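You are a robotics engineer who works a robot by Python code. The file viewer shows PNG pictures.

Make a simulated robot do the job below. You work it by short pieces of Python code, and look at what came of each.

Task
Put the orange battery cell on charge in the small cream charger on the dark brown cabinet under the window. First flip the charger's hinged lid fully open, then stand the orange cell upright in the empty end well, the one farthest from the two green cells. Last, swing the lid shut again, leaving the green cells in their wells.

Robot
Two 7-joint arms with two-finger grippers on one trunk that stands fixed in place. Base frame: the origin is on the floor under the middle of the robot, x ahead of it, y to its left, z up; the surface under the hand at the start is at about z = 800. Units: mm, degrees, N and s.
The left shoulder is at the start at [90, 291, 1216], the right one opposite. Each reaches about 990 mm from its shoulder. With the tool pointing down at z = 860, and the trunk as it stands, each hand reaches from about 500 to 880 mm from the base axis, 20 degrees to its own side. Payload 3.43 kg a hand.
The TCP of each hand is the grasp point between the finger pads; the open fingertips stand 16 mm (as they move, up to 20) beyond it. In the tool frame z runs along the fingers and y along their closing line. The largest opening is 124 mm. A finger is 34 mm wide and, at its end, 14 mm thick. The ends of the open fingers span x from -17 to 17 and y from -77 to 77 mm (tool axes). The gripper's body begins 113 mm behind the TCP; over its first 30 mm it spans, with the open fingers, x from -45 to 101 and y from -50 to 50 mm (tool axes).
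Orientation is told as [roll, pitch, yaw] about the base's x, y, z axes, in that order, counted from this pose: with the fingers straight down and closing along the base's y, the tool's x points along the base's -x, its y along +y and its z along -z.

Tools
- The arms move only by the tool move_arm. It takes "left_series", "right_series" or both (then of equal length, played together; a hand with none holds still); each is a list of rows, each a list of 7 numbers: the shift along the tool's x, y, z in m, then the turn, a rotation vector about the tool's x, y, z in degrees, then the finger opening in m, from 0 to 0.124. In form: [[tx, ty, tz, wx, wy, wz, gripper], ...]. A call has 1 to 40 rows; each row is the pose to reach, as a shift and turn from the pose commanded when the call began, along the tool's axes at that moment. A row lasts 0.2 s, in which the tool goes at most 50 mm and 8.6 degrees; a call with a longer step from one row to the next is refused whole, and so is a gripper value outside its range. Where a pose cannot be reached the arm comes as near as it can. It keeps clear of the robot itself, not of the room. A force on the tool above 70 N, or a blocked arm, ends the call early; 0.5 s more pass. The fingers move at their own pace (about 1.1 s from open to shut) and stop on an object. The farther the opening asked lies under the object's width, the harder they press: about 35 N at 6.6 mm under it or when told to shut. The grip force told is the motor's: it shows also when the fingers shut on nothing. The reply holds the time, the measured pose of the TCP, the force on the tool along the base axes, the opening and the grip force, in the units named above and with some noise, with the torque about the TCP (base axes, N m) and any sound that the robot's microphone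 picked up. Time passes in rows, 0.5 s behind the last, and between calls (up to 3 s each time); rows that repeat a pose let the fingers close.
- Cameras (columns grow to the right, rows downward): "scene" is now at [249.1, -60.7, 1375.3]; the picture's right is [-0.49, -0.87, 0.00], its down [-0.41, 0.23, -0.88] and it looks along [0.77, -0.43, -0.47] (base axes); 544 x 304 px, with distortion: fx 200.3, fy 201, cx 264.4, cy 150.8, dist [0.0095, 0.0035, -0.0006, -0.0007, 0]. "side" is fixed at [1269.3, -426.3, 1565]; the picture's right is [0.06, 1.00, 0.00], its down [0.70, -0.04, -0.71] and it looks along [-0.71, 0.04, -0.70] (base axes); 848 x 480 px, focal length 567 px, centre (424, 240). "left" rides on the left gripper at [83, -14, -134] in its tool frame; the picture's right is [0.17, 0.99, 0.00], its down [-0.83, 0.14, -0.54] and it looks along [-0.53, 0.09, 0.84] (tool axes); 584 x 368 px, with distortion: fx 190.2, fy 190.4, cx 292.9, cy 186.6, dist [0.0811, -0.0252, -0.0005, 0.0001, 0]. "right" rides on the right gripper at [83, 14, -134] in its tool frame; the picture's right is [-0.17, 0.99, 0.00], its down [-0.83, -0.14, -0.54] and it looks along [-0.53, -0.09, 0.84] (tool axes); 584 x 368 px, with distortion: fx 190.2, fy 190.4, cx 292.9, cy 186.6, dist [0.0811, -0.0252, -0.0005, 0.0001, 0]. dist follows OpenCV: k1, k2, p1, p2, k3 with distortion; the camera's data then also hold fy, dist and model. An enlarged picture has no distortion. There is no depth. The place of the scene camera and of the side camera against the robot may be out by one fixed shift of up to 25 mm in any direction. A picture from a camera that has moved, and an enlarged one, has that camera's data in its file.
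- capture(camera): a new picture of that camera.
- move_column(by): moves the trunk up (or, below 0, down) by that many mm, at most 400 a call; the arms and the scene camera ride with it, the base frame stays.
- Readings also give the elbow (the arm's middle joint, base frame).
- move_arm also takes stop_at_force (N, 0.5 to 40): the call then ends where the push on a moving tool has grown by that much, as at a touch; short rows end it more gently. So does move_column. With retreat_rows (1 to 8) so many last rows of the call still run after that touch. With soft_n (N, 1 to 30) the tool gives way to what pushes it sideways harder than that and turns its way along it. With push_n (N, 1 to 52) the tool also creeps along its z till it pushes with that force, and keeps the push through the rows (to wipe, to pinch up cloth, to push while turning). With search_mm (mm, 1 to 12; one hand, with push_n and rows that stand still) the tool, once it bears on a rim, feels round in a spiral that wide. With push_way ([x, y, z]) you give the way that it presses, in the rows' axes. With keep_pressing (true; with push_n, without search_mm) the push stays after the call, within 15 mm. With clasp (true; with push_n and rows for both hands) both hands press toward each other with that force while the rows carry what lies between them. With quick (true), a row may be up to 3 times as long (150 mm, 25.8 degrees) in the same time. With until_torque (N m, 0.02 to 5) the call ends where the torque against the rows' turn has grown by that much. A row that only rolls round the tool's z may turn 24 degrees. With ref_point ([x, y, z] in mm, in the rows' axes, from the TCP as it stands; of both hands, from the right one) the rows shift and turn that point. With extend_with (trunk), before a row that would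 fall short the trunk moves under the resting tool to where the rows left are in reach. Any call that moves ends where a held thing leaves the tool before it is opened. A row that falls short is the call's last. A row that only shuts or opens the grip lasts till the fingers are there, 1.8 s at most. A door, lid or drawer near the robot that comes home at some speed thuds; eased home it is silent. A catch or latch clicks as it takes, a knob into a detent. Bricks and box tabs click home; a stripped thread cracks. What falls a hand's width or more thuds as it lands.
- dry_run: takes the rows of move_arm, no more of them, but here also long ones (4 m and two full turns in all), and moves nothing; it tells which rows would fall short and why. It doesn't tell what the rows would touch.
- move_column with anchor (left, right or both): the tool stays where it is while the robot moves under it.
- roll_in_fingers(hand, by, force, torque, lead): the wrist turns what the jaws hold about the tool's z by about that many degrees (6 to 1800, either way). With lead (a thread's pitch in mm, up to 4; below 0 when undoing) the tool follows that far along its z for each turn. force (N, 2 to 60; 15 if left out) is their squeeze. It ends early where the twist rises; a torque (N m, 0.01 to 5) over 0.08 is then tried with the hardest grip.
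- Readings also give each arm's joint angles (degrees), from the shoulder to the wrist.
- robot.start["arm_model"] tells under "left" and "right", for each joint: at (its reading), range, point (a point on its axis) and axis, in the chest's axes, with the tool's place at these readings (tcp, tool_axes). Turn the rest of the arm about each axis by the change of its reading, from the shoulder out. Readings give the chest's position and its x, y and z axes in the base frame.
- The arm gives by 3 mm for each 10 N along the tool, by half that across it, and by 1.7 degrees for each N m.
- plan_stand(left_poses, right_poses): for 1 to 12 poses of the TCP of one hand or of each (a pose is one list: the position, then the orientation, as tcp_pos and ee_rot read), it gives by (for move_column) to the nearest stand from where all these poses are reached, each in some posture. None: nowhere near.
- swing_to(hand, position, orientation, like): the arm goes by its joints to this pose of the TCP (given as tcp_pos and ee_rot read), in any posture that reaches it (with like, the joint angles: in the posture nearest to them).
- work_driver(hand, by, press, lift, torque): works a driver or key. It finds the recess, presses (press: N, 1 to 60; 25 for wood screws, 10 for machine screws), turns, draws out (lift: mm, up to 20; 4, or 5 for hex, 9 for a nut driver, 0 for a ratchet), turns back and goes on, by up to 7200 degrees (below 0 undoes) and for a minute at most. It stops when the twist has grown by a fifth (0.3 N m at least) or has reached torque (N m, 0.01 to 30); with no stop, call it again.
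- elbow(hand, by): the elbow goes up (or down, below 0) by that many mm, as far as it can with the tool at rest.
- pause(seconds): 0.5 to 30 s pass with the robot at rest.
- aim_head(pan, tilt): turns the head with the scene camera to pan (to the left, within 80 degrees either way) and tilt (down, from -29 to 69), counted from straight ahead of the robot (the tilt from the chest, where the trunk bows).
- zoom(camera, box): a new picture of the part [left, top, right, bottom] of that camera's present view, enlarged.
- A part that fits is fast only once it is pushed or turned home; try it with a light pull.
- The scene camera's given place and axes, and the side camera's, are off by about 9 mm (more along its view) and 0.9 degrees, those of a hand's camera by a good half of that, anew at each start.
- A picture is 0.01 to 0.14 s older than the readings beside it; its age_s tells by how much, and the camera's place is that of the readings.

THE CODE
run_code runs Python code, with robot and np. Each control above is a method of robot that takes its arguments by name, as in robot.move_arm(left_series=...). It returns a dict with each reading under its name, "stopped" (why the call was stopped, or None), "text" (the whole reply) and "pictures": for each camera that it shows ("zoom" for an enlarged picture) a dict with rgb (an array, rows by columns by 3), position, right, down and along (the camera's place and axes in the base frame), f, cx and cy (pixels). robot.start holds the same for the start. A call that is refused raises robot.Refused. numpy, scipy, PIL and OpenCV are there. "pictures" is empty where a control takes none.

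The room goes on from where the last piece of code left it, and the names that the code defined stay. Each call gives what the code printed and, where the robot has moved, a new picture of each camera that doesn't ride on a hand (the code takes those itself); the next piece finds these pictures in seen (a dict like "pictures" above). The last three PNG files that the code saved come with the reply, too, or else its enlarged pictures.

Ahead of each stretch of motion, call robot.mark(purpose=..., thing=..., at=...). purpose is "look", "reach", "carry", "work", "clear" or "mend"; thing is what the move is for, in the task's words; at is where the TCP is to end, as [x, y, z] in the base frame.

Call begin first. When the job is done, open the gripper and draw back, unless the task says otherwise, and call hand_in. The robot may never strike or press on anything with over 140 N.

Request:
begin()

```text
The code runs in /workdir/runs/start0.
time: 0.0
left_tcp_pos: [429.6, -58.8, 1156.9]
left_ee_rot: [0.0, 0.0, 0.1]
left_ft_force: [0.4, -0.1, -0.4]
left_wrist_torque: [0.0, 0.0, -0.03]
left_width: 124.0
left_gripper_force: 0.2
left_joint angles: [163.2, -4.9, -90.3, 92.1, -83.6, 40.5, -170.8]
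left_elbow: [380.3, 227.8, 1464.4]
right_tcp_pos: [477.3, -524.3, 1063.8]
right_ee_rot: [0.0, 0.1, 0.0]
right_ft_force: [-1.1, -0.2, 0.4]
right_wrist_torque: [-0.01, -0.04, 0.0]
right_width: 124.1
right_gripper_force: 0.1
right_joint angles: [11.5, 125.7, 21.5, 108.5, -75.0, 30.0, 125.9]
right_elbow: [204.4, -598.4, 1426.4]
trunk travel left (down, up): [-370.0, 221.0]
chest position: [73.8, -0.4, 1226.4]
chest axes: [[0.8444, -0.0002, -0.5357], [0.0002, 1.0, 0.0], [0.5357, -0.0001, 0.8444]]
head pan, tilt: [-29.1, 27.9]
at 0 s; pictures: scene, side
```

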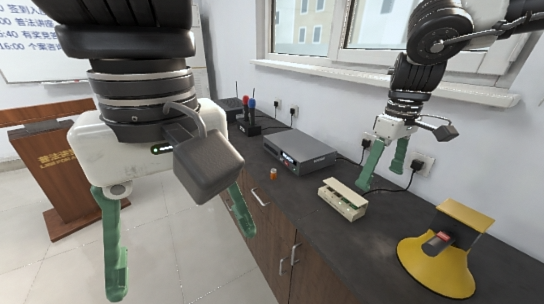

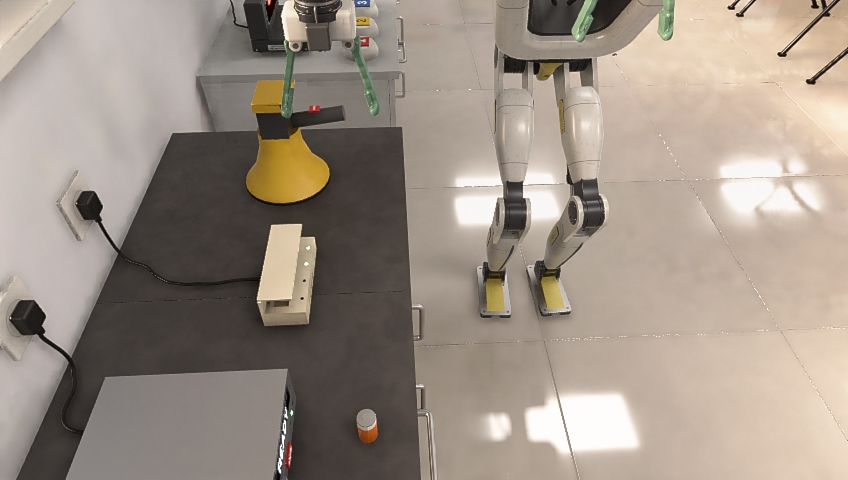

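```python
print(robot.start.keys())
for k,v in robot.start['pictures'].items():
    print(k,{a:(b if a!='rgb' else b.shape) for a,b in v.items()})
print(robot.start['arm_model'])
z1=robot.zoom(camera='side',box=[220,205,360,345])
z2=robot.zoom(camera='scene',box=[300,160,390,230])
z3=robot.zoom(camera='side',box=[327,385,407,465])
for z in (z1,z2,z3):
    print({a:(b if a!='rgb' else b.shape) for a,b in z['pictures']['zoom'].items()})
```

```text
dict_keys(['stopped', 'text', 'time', 'left_tcp_pos', 'left_ee_rot', 'left_ft_force', 'left_wrist_torque', 'left_width', 'left_gripper_force', 'left_joint angles', 'left_elbow', 'right_tcp_pos', 'right_ee_rot', 'right_ft_force', 'right_wrist_torque', 'right_width', 'right_gripper_force', 'right_joint angles', 'right_elbow', 'trunk travel left (down, up)', 'chest position', 'chest axes', 'head pan, tilt', 'pictures', 'arm_model'])
scene {'position': array([ 249.1,  -60.7, 1375.3]), 'right': array([-0.4866, -0.8736,  0.    ]), 'down': array([-0.4082,  0.2273, -0.8841]), 'along': array([ 0.7724, -0.4302, -0.4672]), 'f': 200.3, 'cx': 264.4, 'cy': 150.8, 'fy': 201.0, 'dist': array([ 0.0095,  0.0035, -0.0006, -0.0007,  0.    ]), 'model': 'radial', 'age_s': 0.075, 'rgb': (304, 544, 3)}
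right {'position': array([ 393. , -509.9, 1198.5]), 'right': array([ 0.1655,  0.9863, -0.001 ]), 'down': array([ 0.8307, -0.1388,  0.5391]), 'along': array([ 0.5316, -0.09  , -0.8422]), 'f': 190.2, 'cx': 292.9, 'cy': 186.6, 'fy': 190.4, 'dist': array([ 0.0811, -0.0252, -0.0005,  0.0001,  0.    ]), 'model': 'radial', 'age_s': 0.098, 'rgb': (368, 584, 3)}
left {'position': array([ 345.7,  -71.5, 1291.2]), 'right': array([-0.1664,  0.986 , -0.0012]), 'down': array([0.8303, 0.1408, 0.5393]), 'along': array([ 0.5319,  0.0887, -0.8421]), 'f': 190.2, 'cx': 292.9, 'cy': 186.6, 'fy': 190.4, 'dist': array([ 0.0811, -0.0252, -0.0005,  0.0001,  0.    ]), 'model': 'radial', 'age_s': 0.103, 'rgb': (368, 584, 3)}
side {'position': array([1269.3, -426.3, 1565. ]), 'right': array([0.0571, 0.9984, 0.    ]), 'down': array([ 0.7036, -0.0402, -0.7095]), 'along': array([-0.7083,  0.0405, -0.7047]), 'f': 567.4, 'cx': 424.0, 'cy': 240.0, 'age_s': 0.099, 'rgb': (480, 848, 3)}
{'left': {'at': [163.24, -4.85, -90.32, 92.15, -83.65, 40.46, -170.78], 'range': [[-66.0, 170.0], [-23.0, 147.0], [-147.0, 147.0], [2.0, 144.0], [-84.0, 84.0], [-115.0, 115.0], [-172.0, 172.0]], 'point': [[20.0, 216.0, 0.0], [20.0, 291.0, 0.0], [53.2, 281.2, 110.1], [129.9, 226.4, 364.5], [130.9, -50.4, 362.5], [207.1, -58.7, 338.5], [236.6, -58.7, 292.0]], 'axis': [[0.0, -1.0, 0.0], [-0.9575, 0.0, 0.2883], [-0.2873, 0.0846, -0.9541], [0.9577, 0.0056, -0.2878], [-0.2863, 0.1219, -0.9503], [0.1355, 0.9871, 0.0858], [-0.5358, 0.0002, 0.8443]], 'slides': [False, False, False, False, False, False, False], 'tcp': [338.4, -58.8, 131.6], 'tool_axes': [[-0.8443, 0.0001, -0.5358], [0.0002, 1.0, -0.0001], [0.5358, -0.0002, -0.8443]]}, 'right': {'at': [11.46, 125.7, 21.54, 108.49, -75.01, 29.97, 125.86], 'range': [[-66.0, 170.0], [-23.0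, 147.0], [-147.0, 147.0], [2.0, 144.0], [-84.0, 84.0], [-115.0, 115.0], [-172.0, 172.0]], 'point': [[20.0, -216.1, 0.0], [20.0, -291.0, 0.0], [6.6, -384.7, 66.0], [2.8, -596.6, 235.4], [240.3, -492.5, 332.1], [297.4, -525.0, 286.0], [326.8, -525.0, 239.6]], 'axis': [[0.0, -1.0, 0.0], [-0.9801, 0.0, -0.1986], [-0.1159, -0.8121, 0.5719], [-0.5098, 0.5428, 0.6674], [0.1604, -0.7022, 0.6936], [0.6845, 0.5855, 0.4344], [0.5359, 0.0, -0.8443]], 'slides': [False, False, False, False, False, False, False], 'tcp': [428.7, -525.0, 79.2], 'tool_axes': [[-0.8443, 0.0005, -0.5359], [0.0004, 1.0, 0.0002], [0.5359, 0.0, -0.8443]]}}
{'position': array([1269.3, -426.3, 1565. ]), 'right': array([0.0571, 0.9984, 0.    ]), 'down': array([ 0.7036, -0.0402, -0.7095]), 'along': array([-0.7083,  0.0405, -0.7047]), 'f': 1945.5, 'cx': 883.4, 'cy': 120.0, 'age_s': 0.099, 'rgb': (480, 848, 3)}
{'position': array([ 249.1,  -60.7, 1375.3]), 'right': array([-0.4866, -0.8736,  0.    ]), 'down': array([-0.4082,  0.2273, -0.8841]), 'along': array([ 0.7724, -0.4302, -0.4672]), 'f': 882.9, 'cx': -82.6, 'cy': -40.4, 'age_s': 0.075, 'rgb': (307, 544, 3)}
{'position': array([1269.3, -426.3, 1565. ]), 'right': array([0.0571, 0.9984, 0.    ]), 'down': array([ 0.7036, -0.0402, -0.7095]), 'along': array([-0.7083,  0.0405, -0.7047]), 'f': 3404.7, 'cx': 766.0, 'cy': -870.0, 'age_s': 0.099, 'rgb': (480, 848, 3)}
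at 0 s; pictures: 002_zoom.png, 003_zoom.png, 004_zoom.png
```

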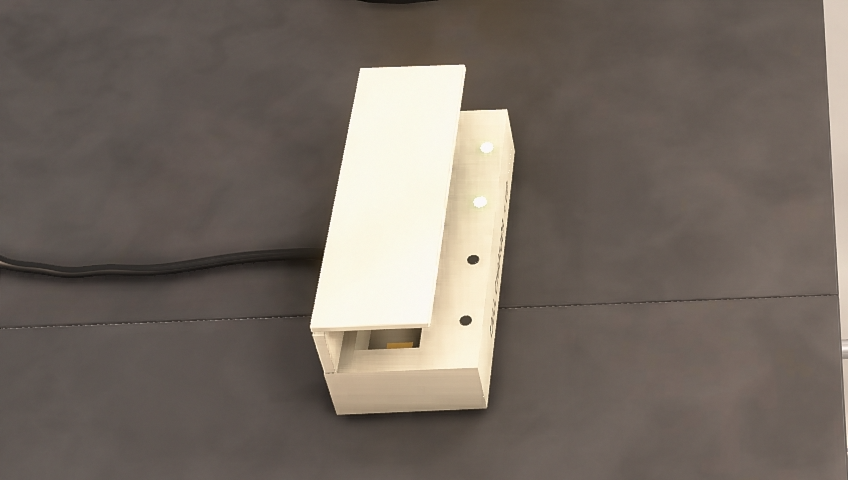

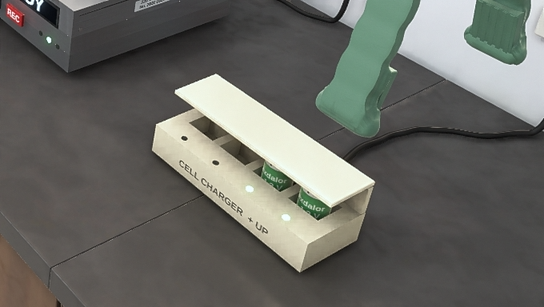

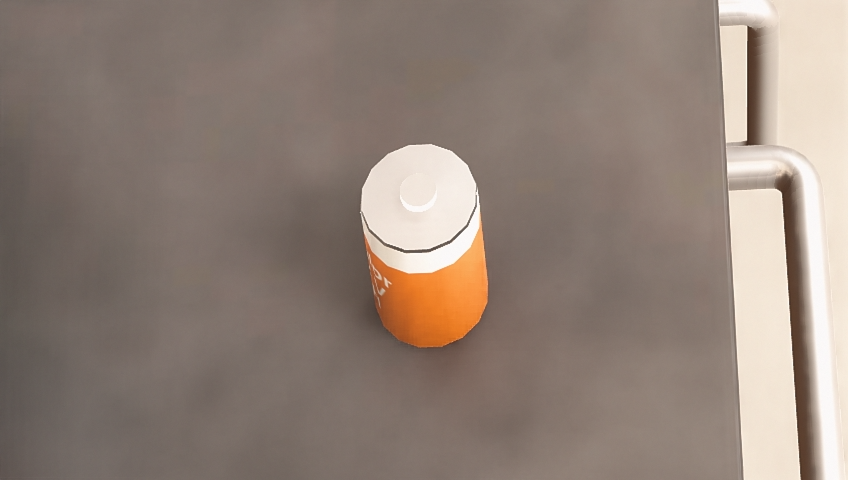

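```python
import cv2
from PIL import Image
def save(p,name,scale=1):
    im=Image.fromarray(p['rgb'])
    if scale!=1: im=im.resize((int(im.width*scale),int(im.height*scale)),Image.LANCZOS)
    im.save(name)
R0=robot.capture(camera='right')['pictures']['right']
L0=robot.capture(camera='left')['pictures']['left']
save(R0,'r0.png',2); save(L0,'l0.png',2)
Zs1=z1['pictures']['zoom'];Zc1=z2['pictures']['zoom'];Zs2=z3['pictures']['zoom']
```

```text
at 0 s; pictures: r0.png, l0.png
```

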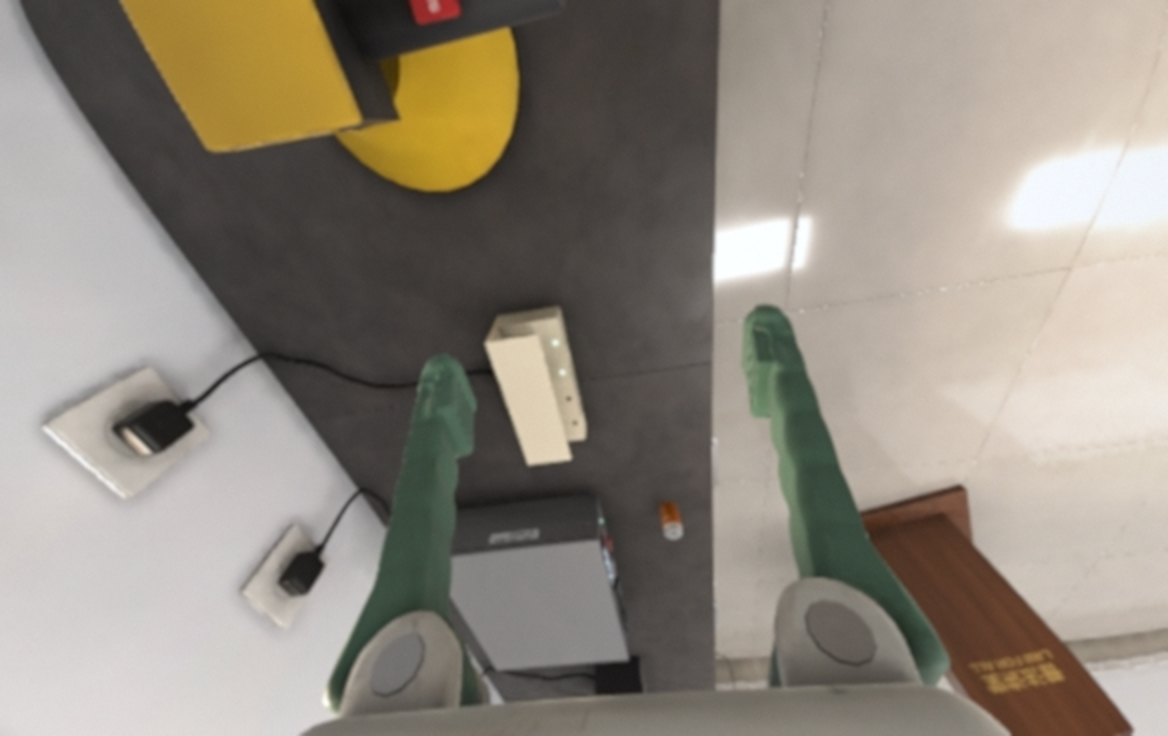

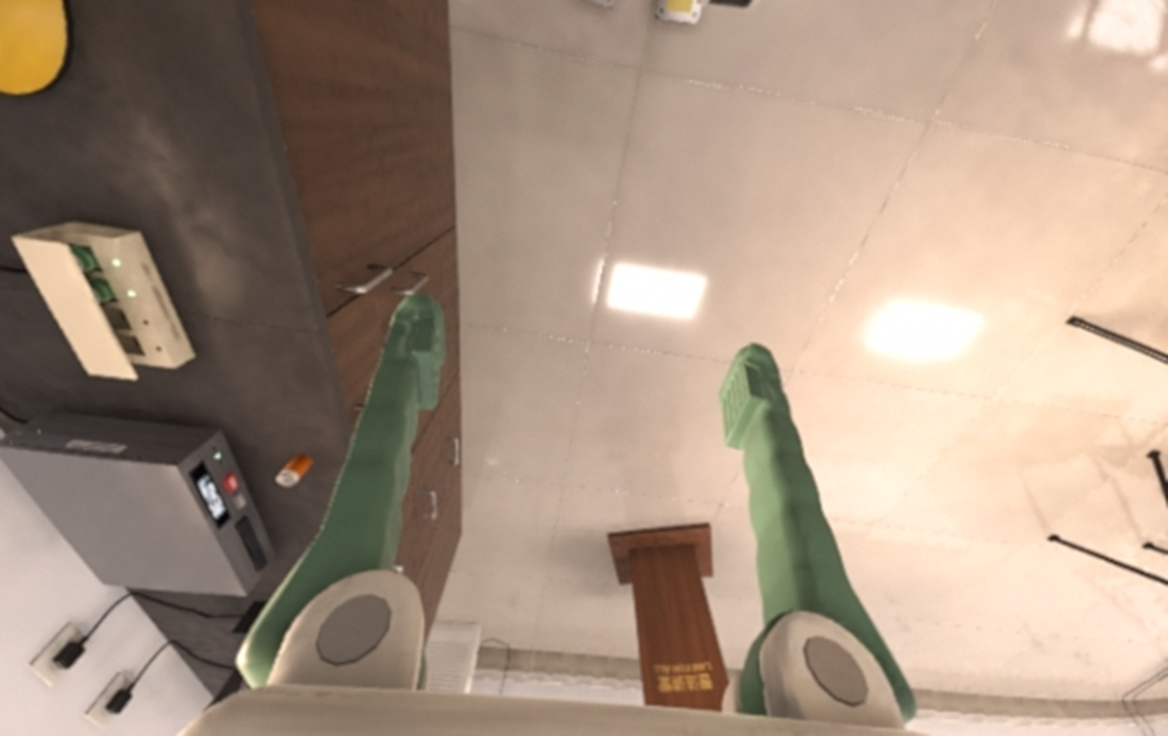

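```python
def zm(cam,box):
    return robot.zoom(camera=cam,box=box)['pictures']['zoom']
Zr=zm('right',[215,145,325,240]); Zl=zm('left',[0,100,130,200]); Zc=zm('scene',[310,170,378,228])
save(Zr,'a.png',2);save(Zl,'b.png',2);save(Zc,'c.png',2)
for z in (Zr,Zl,Zc): print({a:(b if a!='rgb' else b.shape) for a,b in z.items()})
```

```text
{'position': array([ 393. , -509.9, 1198.5]), 'right': array([ 0.1655,  0.9863, -0.001 ]), 'down': array([ 0.8307, -0.1388,  0.5391]), 'along': array([ 0.5316, -0.09  , -0.8422]), 'f': 750.5, 'cx': 380.5, 'cy': 162.9, 'age_s': 0.098, 'rgb': (372, 584, 3)}
{'position': array([ 345.7,  -71.5, 1291.2]), 'right': array([-0.1664,  0.986 , -0.0012]), 'down': array([0.8303, 0.1408, 0.5393]), 'along': array([ 0.5319,  0.0887, -0.8421]), 'f': 743.6, 'cx': 1139.3, 'cy': 321.6, 'age_s': 0.103, 'rgb': (372, 584, 3)}
{'position': array([ 249.1,  -60.7, 1375.3]), 'right': array([-0.4866, -0.8736,  0.    ]), 'down': array([-0.4082,  0.2273, -0.8841]), 'along': array([ 0.7724, -0.4302, -0.4672]), 'f': 1064.7, 'cx': -150.6, 'cy': -101.6, 'age_s': 0.075, 'rgb': (307, 544, 3)}
at 0 s; pictures: a.png, b.png, c.png
```

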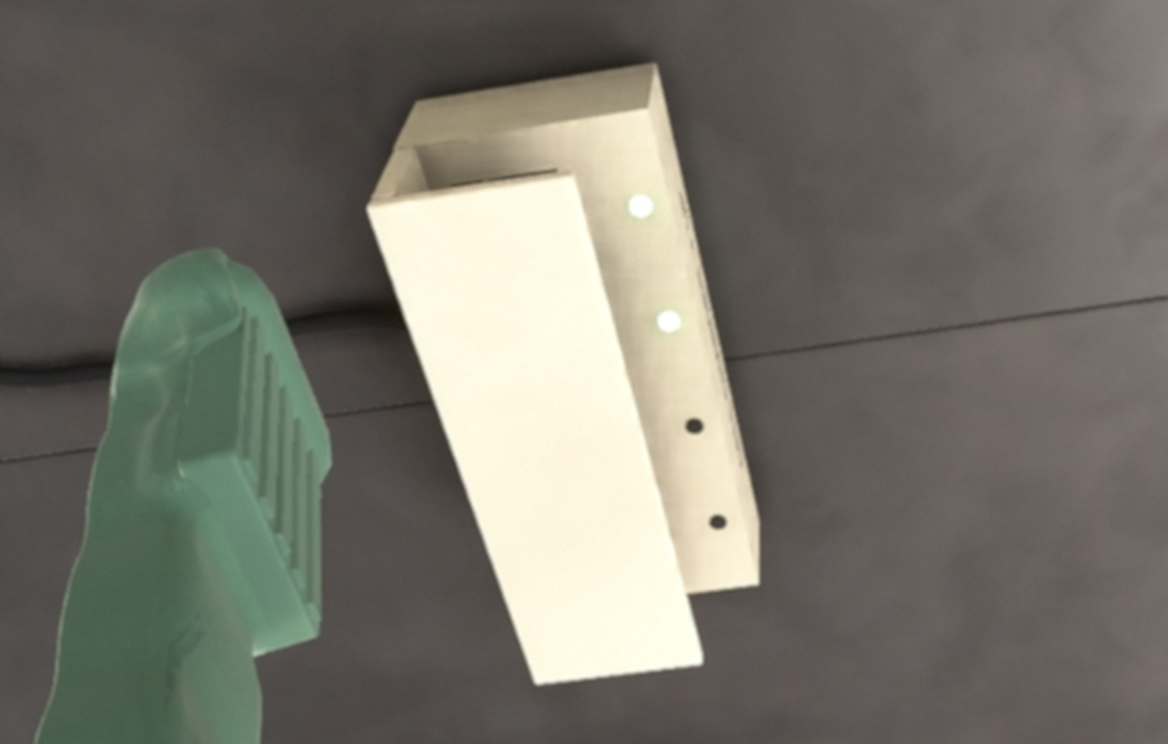

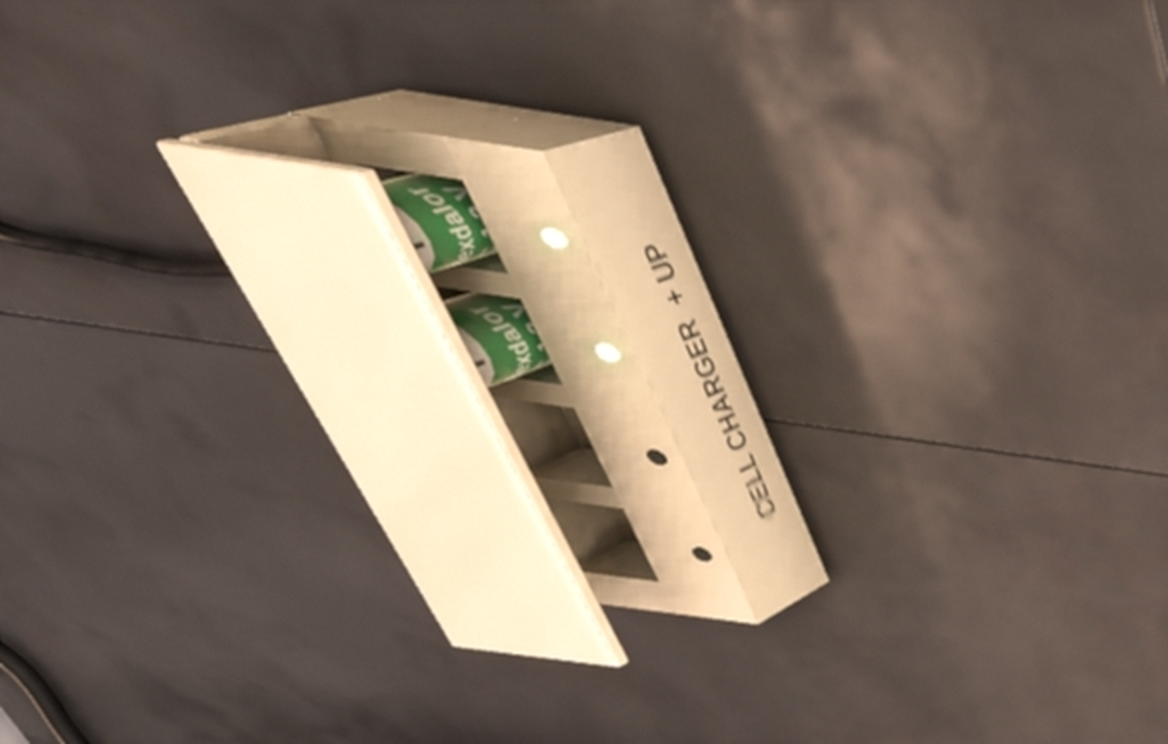

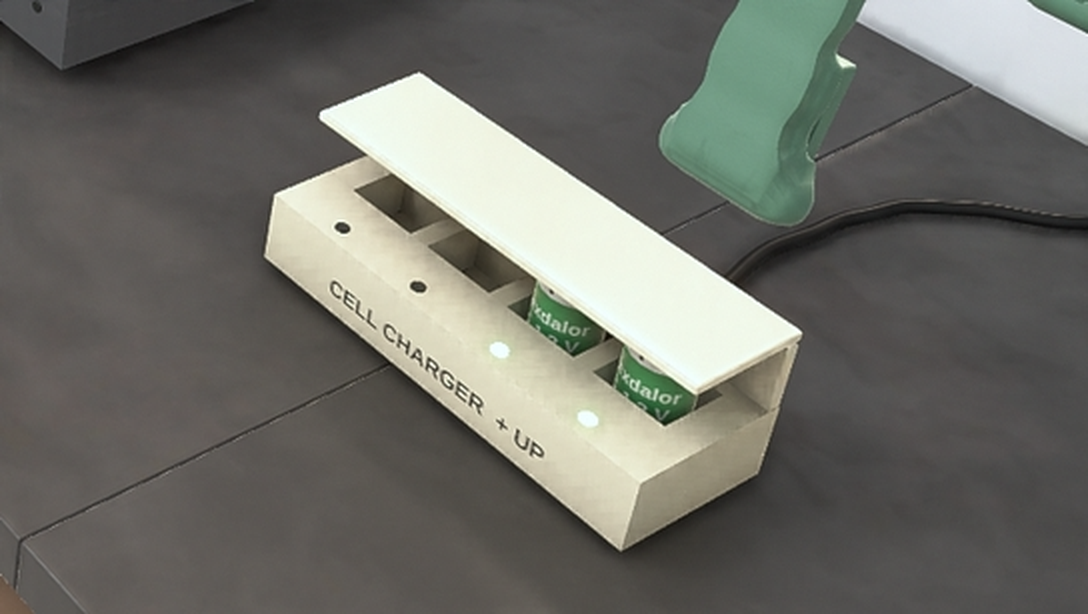

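```python
Zr2=zm('right',[315,240,355,280]); Zl2=zm('left',[127,215,167,255]); Zc2=zm('scene',[255,155,292,192])
save(Zr2,'a.png',2);save(Zl2,'b.png',2);save(Zc2,'c.png',2)
from scipy.optimize import least_squares
from scipy.spatial.transform import Rotation as Rot
def ray(p,uv):
    d=p['along']+p['right']*(uv[0]-p['cx'])/p['f']+p['down']*(uv[1]-p['cy'])/p['f']
    return np.array(p['position'],float),d/np.linalg.norm(d)
def tri(rs):
    A=np.zeros((3,3));b=np.zeros(3)
    for o,d in rs:
        M=np.eye(3)-np.outer(d,d);A+=M;b+=M@o
    X=np.linalg.solve(A,b)
    return X,[round(float(np.linalg.norm(np.cross(X-o,d))),1) for o,d in rs]
obs={'right':(Zr,2,dict(lNb=(368,207),lNf=(573,176),lFf=(703,663),lFb=(536,685),tNf=(648,108),bNf=(656,63),bNb=(416,101),tFf=(759,583),bFf=(760,520),L1=(640,206),L2=(669,321),L3=(694,426),L4=(718,522))),
'left':(Zl,2,dict(lNb=(158,142),lNf=(368,170),lFf=(622,667),lFb=(452,646),tNf=(545,151),bNf=(639,126),bNb=(400,90),tFf=(757,625),bFf=(829,580),L1=(554,238),L2=(607,352),L3=(657,457),L4=(702,554),wFf=(658,581),wNf=(622,509))),
'scene':(Zc,2,dict(lNb=(802,333),lNf=(697,388),lFf=(320,113),lFb=(419,71),tNf=(640,483),bNf=(621,550),bNb=(758,473),tFf=(275,194),bFf=(264,256),L1=(588,418),L2=(499,350),L3=(418,287),L4=(343,228),wFf=(354,190),wNf=(410,233))),
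'side':(Zs1,1,dict(lNb=(360,68),lNf=(465,65),lFf=(430,323),lFb=(311,328),tNf=(507,110),bNf=(515,152),tFf=(478,368),bFf=(487,407),L1=(486,147),L2=(480,202),L3=(473,260),L4=(465,320),wFf=(419,347)))}
names=list(obs['left'][2])
for n in names:
    rs=[ray(p,np.array(d[n])/s) for c,(p,s,d) in obs.items() if n in d]
    X,e=tri(rs);print(n,X.round(1),e)
```

```text
lNb [ 543.3 -637.9  884. ] [7.6, 13.8, 6.9, 14.0]
lNf [ 542.7 -586.   883.9] [6.0, 14.4, 6.9, 13.0]
lFf [ 709.4 -585.8  882.9] [6.6, 13.1, 7.8, 12.8]
lFb [ 710.2 -637.9  883.3] [7.9, 13.0, 8.5, 13.3]
tNf [ 542.6 -569.5  851.5] [5.3, 13.9, 6.2, 12.6]
bNf [ 542.9 -569.5  821.2] [5.4, 13.6, 6.3, 12.3]
bNb [ 543.3 -632.   821.5] [1.3, 9.8, 10.8]
tFf [ 709.8 -569.2  850.6] [6.3, 12.8, 7.5, 12.6]
bFf [ 709.4 -568.8  820.4] [6.1, 13.2, 7.5, 13.2]
L1 [ 570.  -577.5  852.3] [5.6, 13.8, 6.3, 12.9]
L2 [ 607.3 -577.3  851.8] [5.7, 13.3, 6.5, 12.8]
L3 [ 644.8 -577.3  851.3] [5.7, 13.3, 6.8, 12.8]
L4 [ 682.  -577.2  851.2] [6.1, 13.3, 7.1, 13.1]
wFf [ 698.1 -600.3  850.5] [15.1, 5.8, 11.1]
wNf [ 728.5 -677.7  773.3] [8.4, 8.4]
at 0 s; pictures: a.png, b.png, c.png
```

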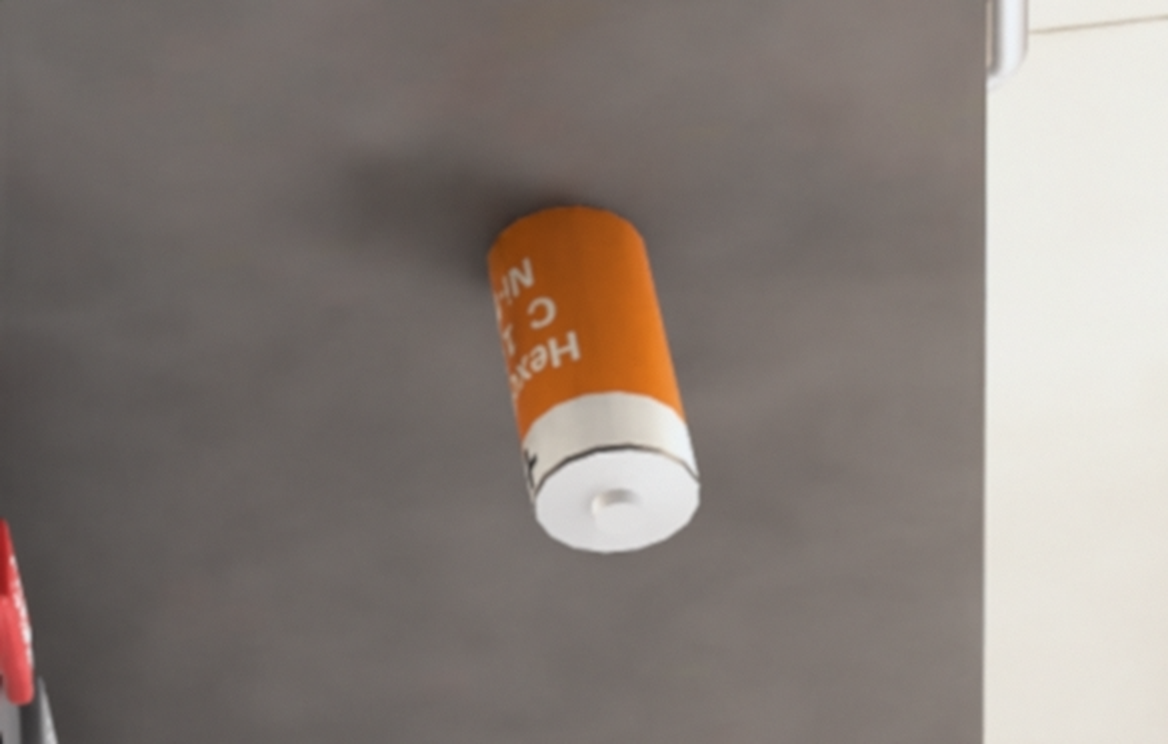

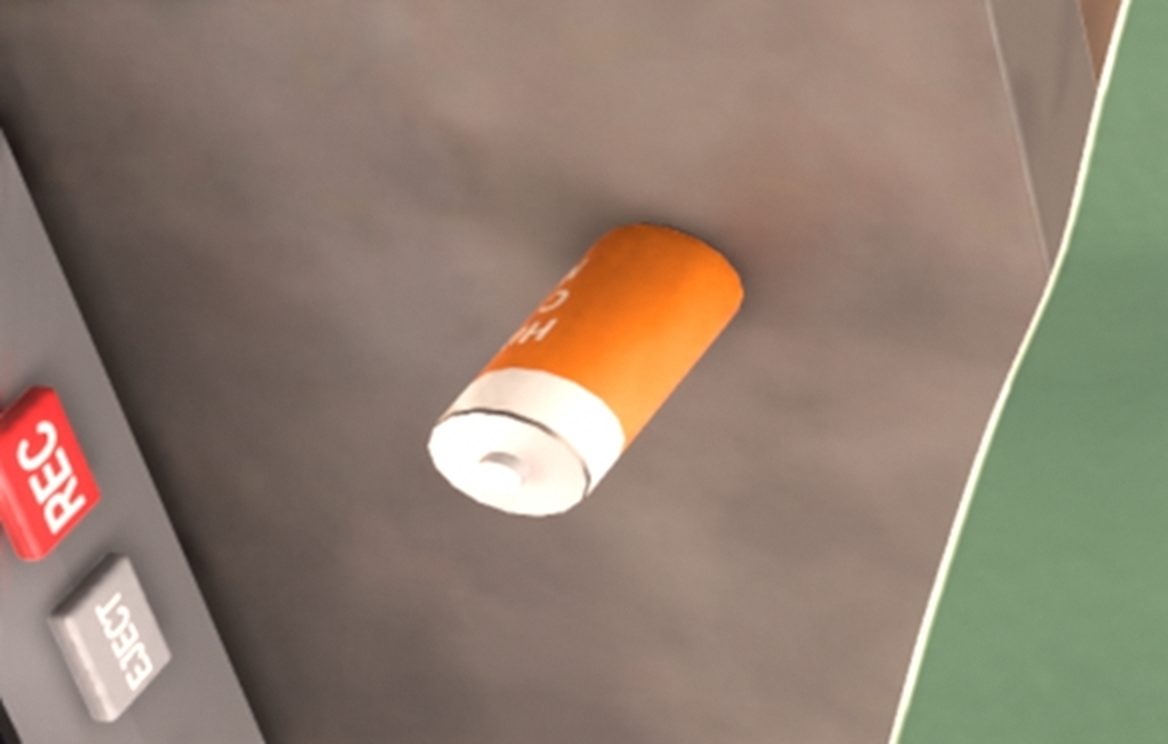

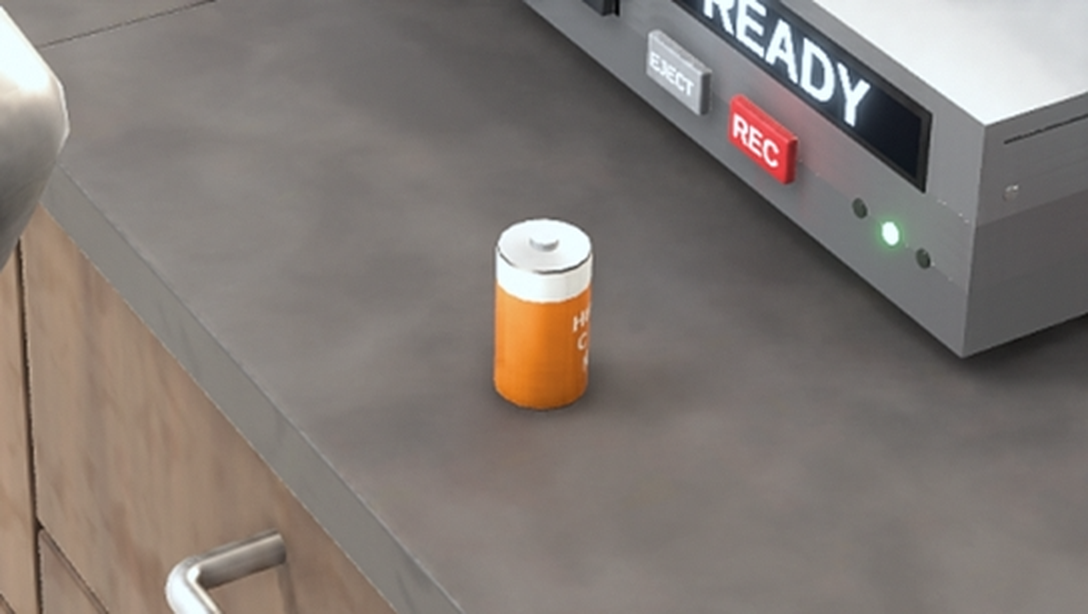

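```python
OBS=[]  # (cam, picture, name, uv)
def add(cam,p,s,d):
    for n,uv in d.items(): OBS.append((cam,{k:v for k,v in p.items() if k!='rgb'},n,np.array(uv,float)/s))
for c,(p,s,d) in obs.items(): add(c,p,s,d)
add('right',Zr2,2,dict(cell=(617,500)));add('left',Zl2,2,dict(cell=(508,464)));add('scene',Zc2,2,dict(cell=(544,245)));add('side',Zs2,1,dict(cell=(419,196)))
CAMS=['right','left','scene','side']
def corr(p,x):
    B=np.stack([p['right'],p['down'],p['along']],1)
    U,_,Vt=np.linalg.svd(B);B=U@Vt
    return np.array(p['position'])+B@x[:3], B@Rot.from_rotvec(np.radians(x[3:6])).as_matrix()
def proj(p,x,X):
    o,B=corr(p,x);q=(np.asarray(X)-o)@B
    return np.stack([p['cx']+p['f']*q[...,0]/q[...,2],p['cy']+p['f']*q[...,1]/q[...,2]],-1)
def BA(extra=None,sig=0.8):
    ns=sorted({o[2] for o in OBS}); ns=[n for n in ns if sum(o[2]==n for o in OBS)>1]
    X0=[tri([ray(o[1],o[3]) for o in OBS if o[2]==n])[0] for n in ns]
    def res(v):
        C=dict(zip(CAMS,v[:24].reshape(4,6)));P=dict(zip(ns,v[24:].reshape(-1,3)))
        r=[(proj(p,C[c],P[n])-uv)/sig for c,p,n,uv in OBS if n in P]
        for c in CAMS:
            r.append(C[c]/(np.array([3,3,4,.35,.35,.35]) if c in('right','left') else np.array([11,11,13,.6,.6,.6])))
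        if extra: r.append(np.array(extra(P)))
        return np.concatenate(r)
    s=least_squares(res,np.r_[np.zeros(24),np.ravel(X0)])
    cov=np.linalg.inv(s.jac.T@s.jac);sd=np.sqrt(np.diag(cov))
    C=dict(zip(CAMS,s.x[:24].reshape(4,6)));P=dict(zip(ns,s.x[24:].reshape(-1,3)))
    print('rms',np.sqrt(np.mean(s.fun**2)))
    for c in CAMS: print(c,C[c].round(2))
    for i,n in enumerate(ns): print(n,P[n].round(1),sd[24+3*i:27+3*i].round(1))
    return C,P
C,P=BA()
for c,p,w in (('right',Zr2,164/2),('side',Zs2,117),('scene',Zc2,96/2)):
    o,B=corr(p,C[c]);print(c,'dia~',w*((P['cell']-o)@B[:,2])/p['f'])
save(zm('side',[250,0,420,130]),'a.png',1.5);save(zm('scene',[340,100,440,200]),'b.png',2);save(zm('scene',[60,80,290,304]),'c.png',2)
```

```text
rms 0.42043750913197947
right [-0.92 -1.69 -2.8  -0.16 -0.12 -0.13]
left [-1.07  1.93 -1.05 -0.01  0.01  0.06]
scene [-8.75 13.11 11.28 -0.16  0.12  0.19]
side [11.62 12.46  4.1  -0.39  0.09 -0.53]
L1 [ 576.5 -576.4  837.1] [3.4 3.5 4.7]
L2 [ 614.3 -576.   837.2] [3.5 3.6 4.7]
L3 [ 652.3 -575.9  837. ] [3.7 3.6 4.7]
L4 [ 689.9 -575.7  837.4] [3.9 3.6 4.7]
bFf [ 717.6 -567.1  806.4] [4.1 3.6 4.9]
bNb [ 549.3 -638.4  805. ] [3.4 4.1 5.1]
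bNf [ 549.  -568.4  805.2] [3.3 3.5 4.9]
cell [ 908.3 -467.6  850.3] [5.3 3.4 4.7]
lFb [ 717.9 -636.7  870.3] [4.1 3.9 4.5]
lFf [ 717.4 -584.1  870. ] [4.1 3.6 4.5]
lNb [ 549.1 -637.8  869.1] [3.3 3.8 4.5]
lNf [ 548.8 -585.2  868.8] [3.2 3.5 4.5]
tFf [ 718.  -567.3  837.2] [4.1 3.6 4.7]
tNf [ 548.7 -568.4  836. ] [3.3 3.5 4.7]
wFf [ 704.6 -595.6  837.1] [4.  3.7 4.7]
wNf [ 674.2 -593.9  838.9] [5.7 7.1 7.2]
right dia~ 25.613316731939815
side dia~ 25.947148751031076
scene dia~ 26.392380017959866
at 0 s; pictures: a.png, b.png, c.png
```

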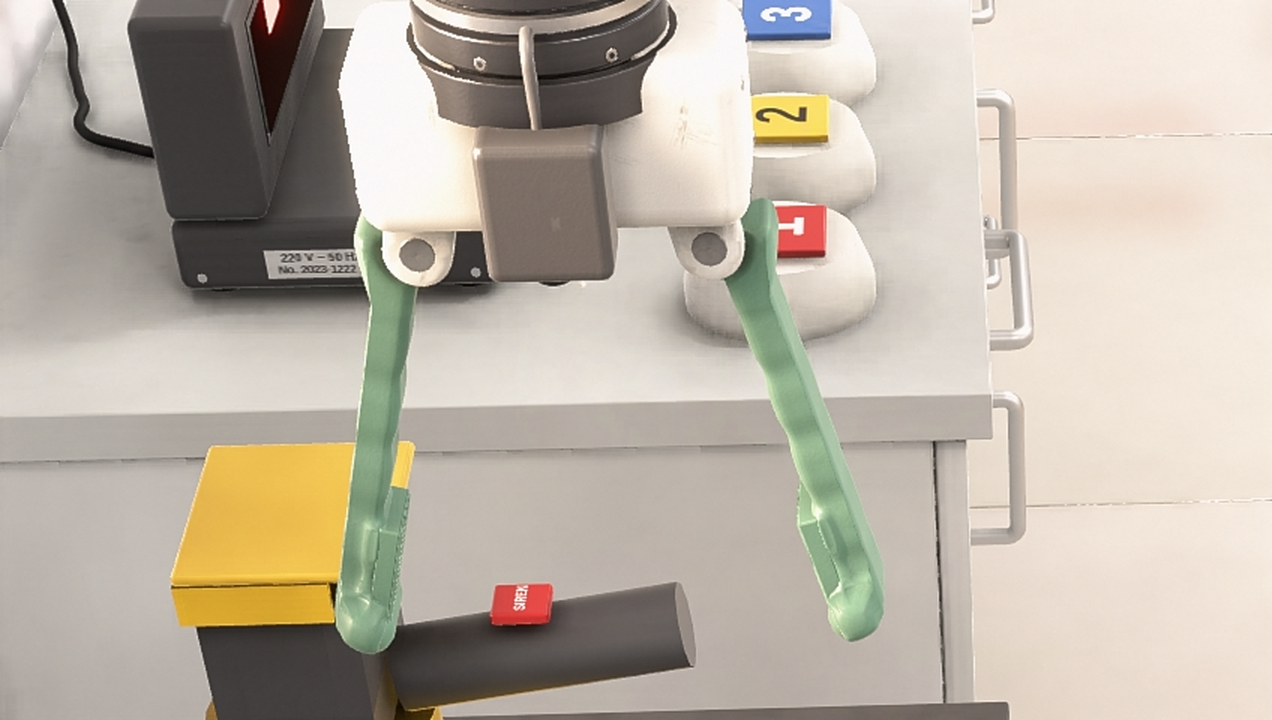

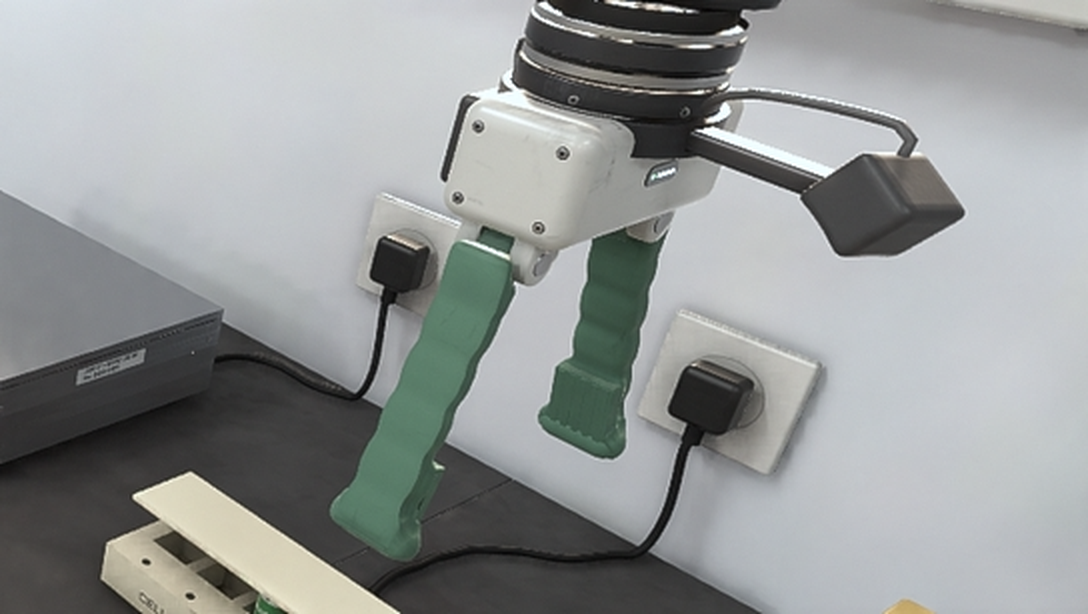

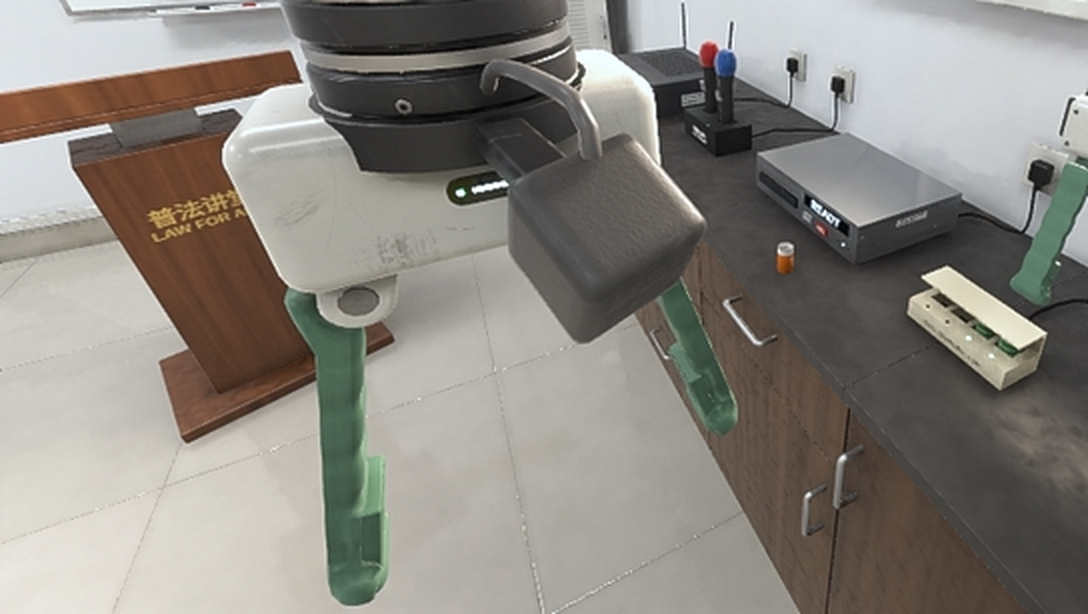

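```python
Zh1=zm('side',[250,280,320,335]);Zh2=zm('scene',[345,195,372,225]);Zh3=zm('right',[238,148,288,182])
save(Zh1,'a.png',1.5);save(Zh2,'b.png',2);save(Zh3,'c.png',2)
def ps(poses):
    try:
        r=robot.plan_stand(right_poses=poses);return r['text']
    except Exception as e: return 'ERR '+str(e)
for pose in ([908,-468,852,0,0,0],[908,-468,852,0,0,-90],[908,-468,852,0,-15,-10],[908,-468,852,0,-25,-10],[908,-468,852,0,-35,-10],[690,-610,860,0,0,-90],[690,-610,920,0,0,-90],[690,-610,860,0,0,90],[690,-610,860,0,-25,-90],[660,-570,875,-45,0,0],[660,-650,930,0,0,0]):
    print(pose,ps([pose]))
```

```text
[908, -468, 852, 0, 0, 0] by: None
[908, -468, 852, 0, 0, -90] by: None
[908, -468, 852, 0, -15, -10] by: None
[908, -468, 852, 0, -25, -10] by: -300.0
[908, -468, 852, 0, -35, -10] by: -300.0
[690, -610, 860, 0, 0, -90] by: -200.0
[690, -610, 920, 0, 0, -90] by: -200.0
[690, -610, 860, 0, 0, 90] by: -200.0
[690, -610, 860, 0, -25, -90] by: -200.0
[660, -570, 875, -45, 0, 0] by: -100.0
[660, -650, 930, 0, 0, 0] by: -100.0
at 0 s; pictures: scene, side, a.png, b.png, c.png
```

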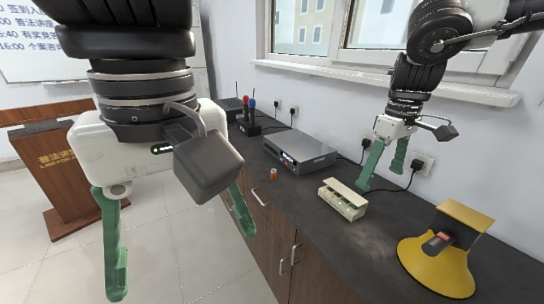

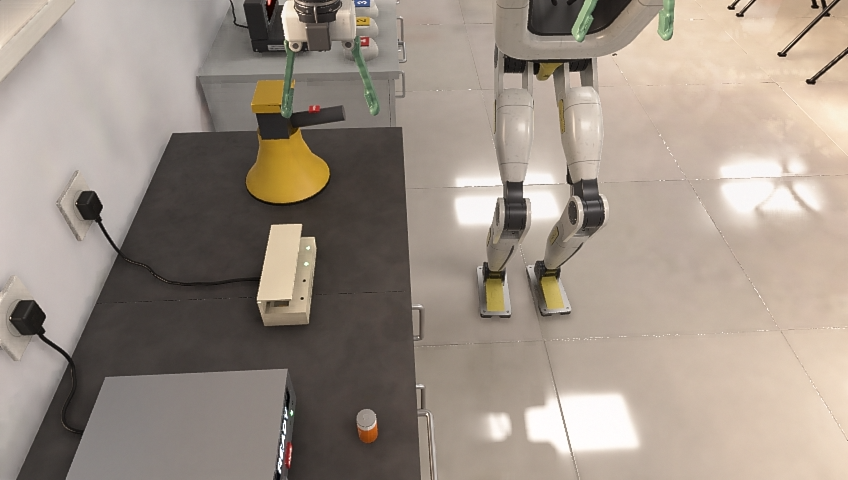

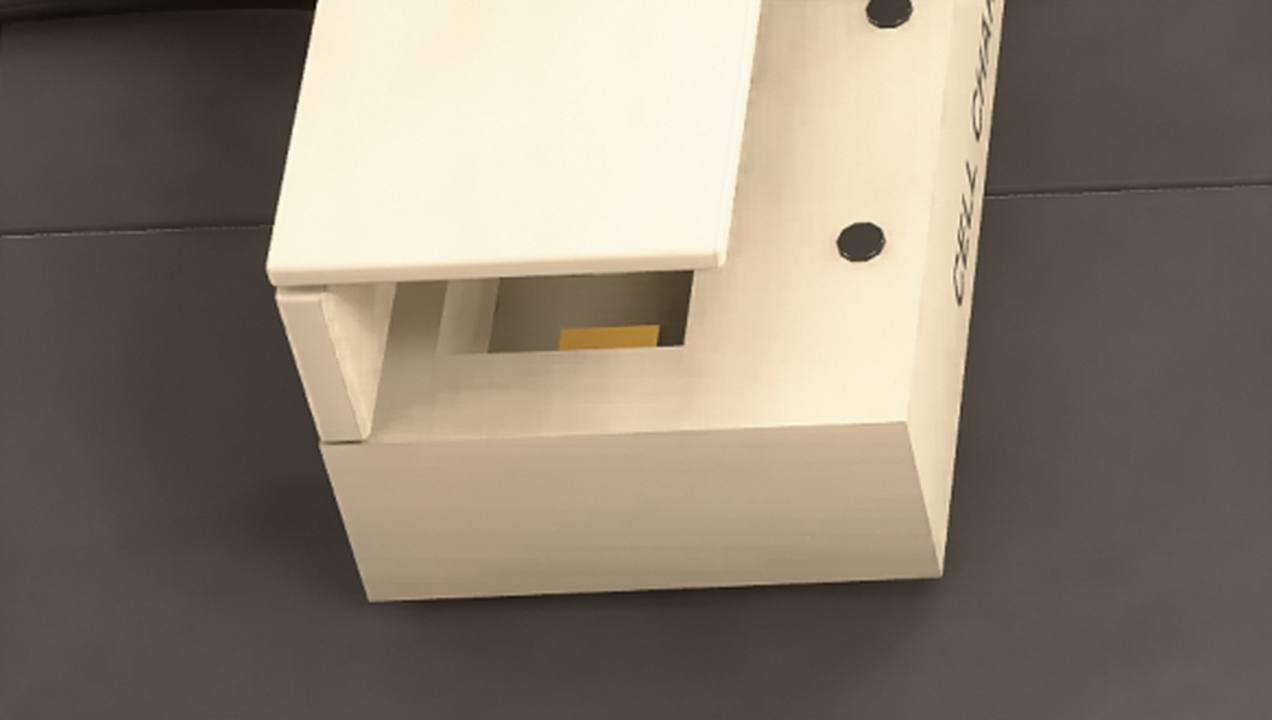

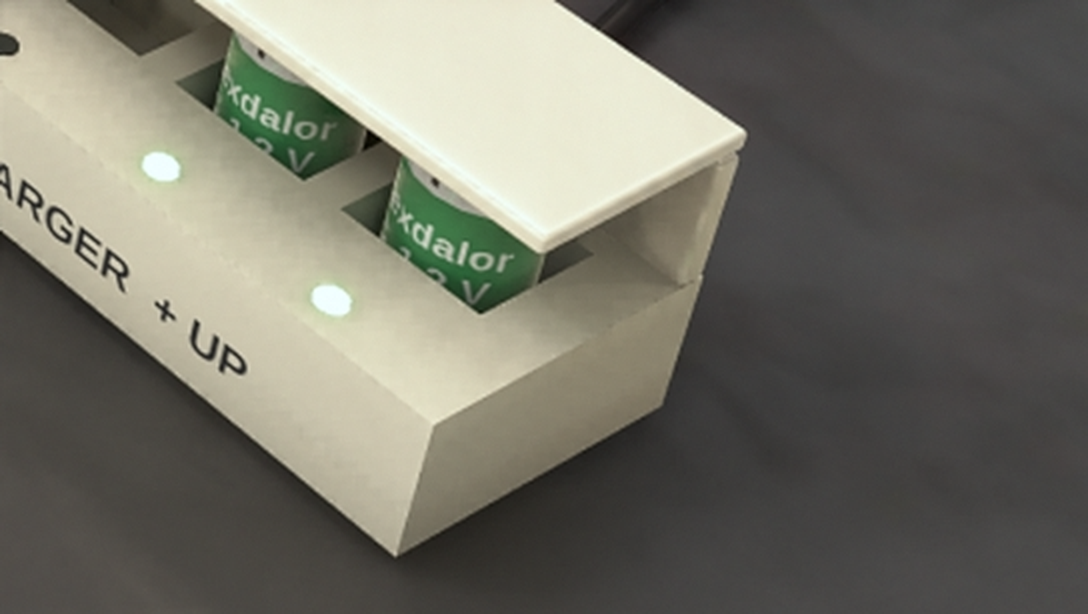

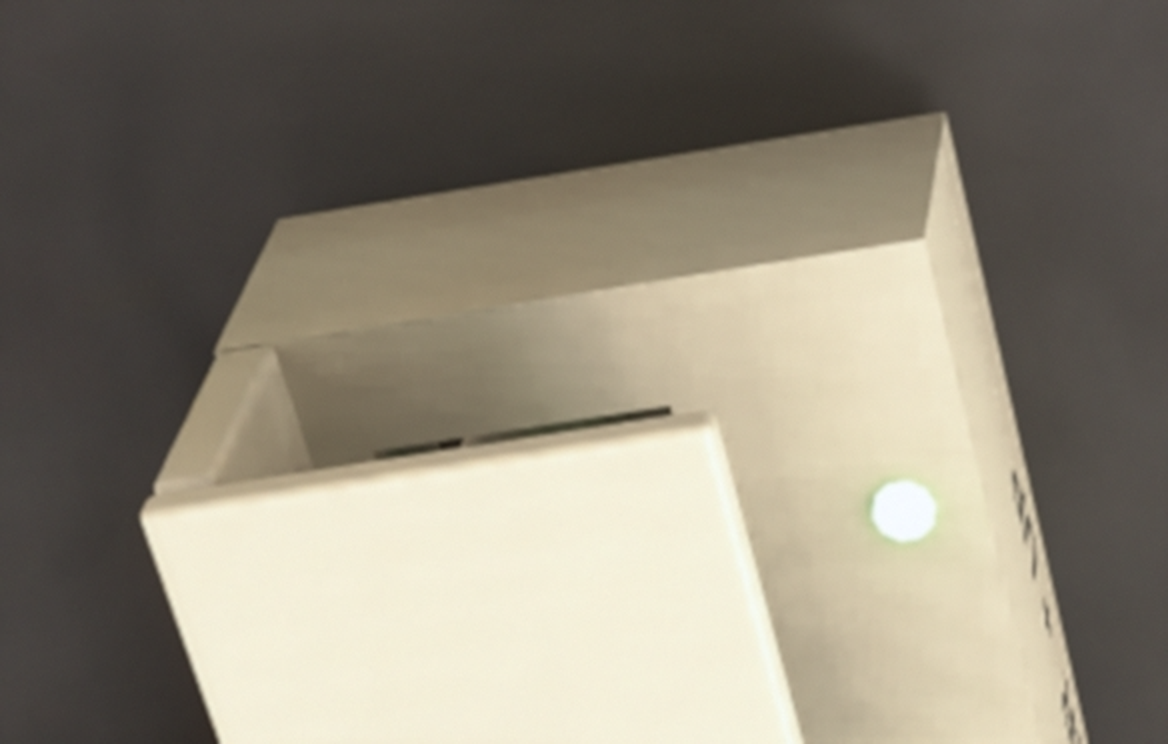

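```python
for pitch in (-18,-20,-22,-25,-28,-30,-35,-40,-45):
    print(pitch,[ps([[x,-468,850,0,pitch,-10]]) for x in (890,908,925,945)], ps([[908,-468,910,0,pitch,-10]]))
def cray(cam,p,uv):
    o,B=corr(p,C[cam])
    if 'dist' in p:
        K=np.array([[p['f'],0,p['cx']],[0,p['fy'],p['cy']],[0,0,1]])
        xy=cv2.undistortPoints(np.array([[uv]],float),K,p['dist'])[0,0]
    else: xy=[(uv[0]-p['cx'])/p['f'],(uv[1]-p['cy'])/p['f']]
    d=B@np.array([xy[0],xy[1],1]);return o,d/np.linalg.norm(d)
def onplane(cam,p,uv,val,ax=2):
    o,d=cray(cam,p,uv);return o+d*(val-o[ax])/d[ax]
S=robot.start['pictures']['side'];Sc=robot.start['pictures']['scene']
for n,uv in dict(edge1=(402,128),edge2=(418,470),back1=(172,133),back2=(20,470),mega_front=(288,204),mega_r=(330,175),mega_l=(246,182),rec_b=(297,398)).items(): print(n,onplane('side',S,uv,805).round())
print('rec top corner',tri([cray('side',S,(288,369)),cray('scene',Zc2,(985/2,124/2))]))
print('mega top',tri([cray('side',S,(251,108)),cray('right',R0,(208/2,150/2))]))
print('well back',onplane('side',Zh1,(435/1.5,354/1.5),837.1).round(1),onplane('side',Zh1,(684/1.5,346/1.5),837.1).round(1),onplane('side',Zh1,(365/1.5,441/1.5),837.1).round(1),onplane('side',Zh1,(319/1.5,444/1.5),837.1).round(1))
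for y in (-800,-830,-860): print('sill',onplane('side',S,(58,0),y,1).round(),onplane('scene',Sc,(510,106),y,1).round(),onplane('scene',Sc,(252,63),y,1).round())
```

```text
-18 ['by: -300.0', 'by: None', 'by: None', 'by: None'] by: None
-20 ['by: -300.0', 'by: -300.0', 'by: None', 'by: None'] by: None
-22 ['by: -300.0', 'by: -300.0', 'by: None', 'by: None'] by: None
-25 ['by: -300.0', 'by: -300.0', 'by: -300.0', 'by: None'] by: -200.0
-28 ['by: -300.0', 'by: -300.0', 'by: -300.0', 'by: -300.0'] by: -200.0
-30 ['by: -300.0', 'by: -300.0', 'by: -300.0', 'by: -300.0'] by: -200.0
-35 ['by: -300.0', 'by: -300.0', 'by: -300.0', 'by: -300.0'] by: -200.0
-40 ['by: -300.0', 'by: -300.0', 'by: -300.0', 'by: -300.0'] by: -300.0
-45 ['by: -300.0', 'by: -300.0', 'by: -300.0', 'by: -300.0'] by: -300.0
edge1 [ 168. -403.  805.]
edge2 [ 963. -401.  805.]
back1 [ 166. -925.  805.]
back2 [ 937. -925.  805.]
mega_front [ 422. -634.  805.]
mega_r [ 334. -557.  805.]
mega_l [ 350. -729.  805.]
rec_b [ 849. -572.  805.]
rec top corner (array([ 852.12922401, -571.54529142,  887.72994475]), [0.3, 0.3])
mega top (array([ 376.33167575, -676.04468508,  997.06038577]), [1.8, 1.8])
well back [ 704.9 -625.4  837.1] [ 705.  -595.4  837.1] [ 717.8 -631.9  837.1] [ 718.  -637.3  837.1]
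sill [ 598. -800. 1281.] [ 388. -800. 1222.] [1780. -800. 1226.]
sill [ 546. -830. 1260.] [ 394. -830. 1217.] [1842. -830. 1221.]
sill [ 493. -860. 1239.] [ 399. -860. 1211.] [1903. -860. 1215.]
at 0 s; pictures: scene, side
```

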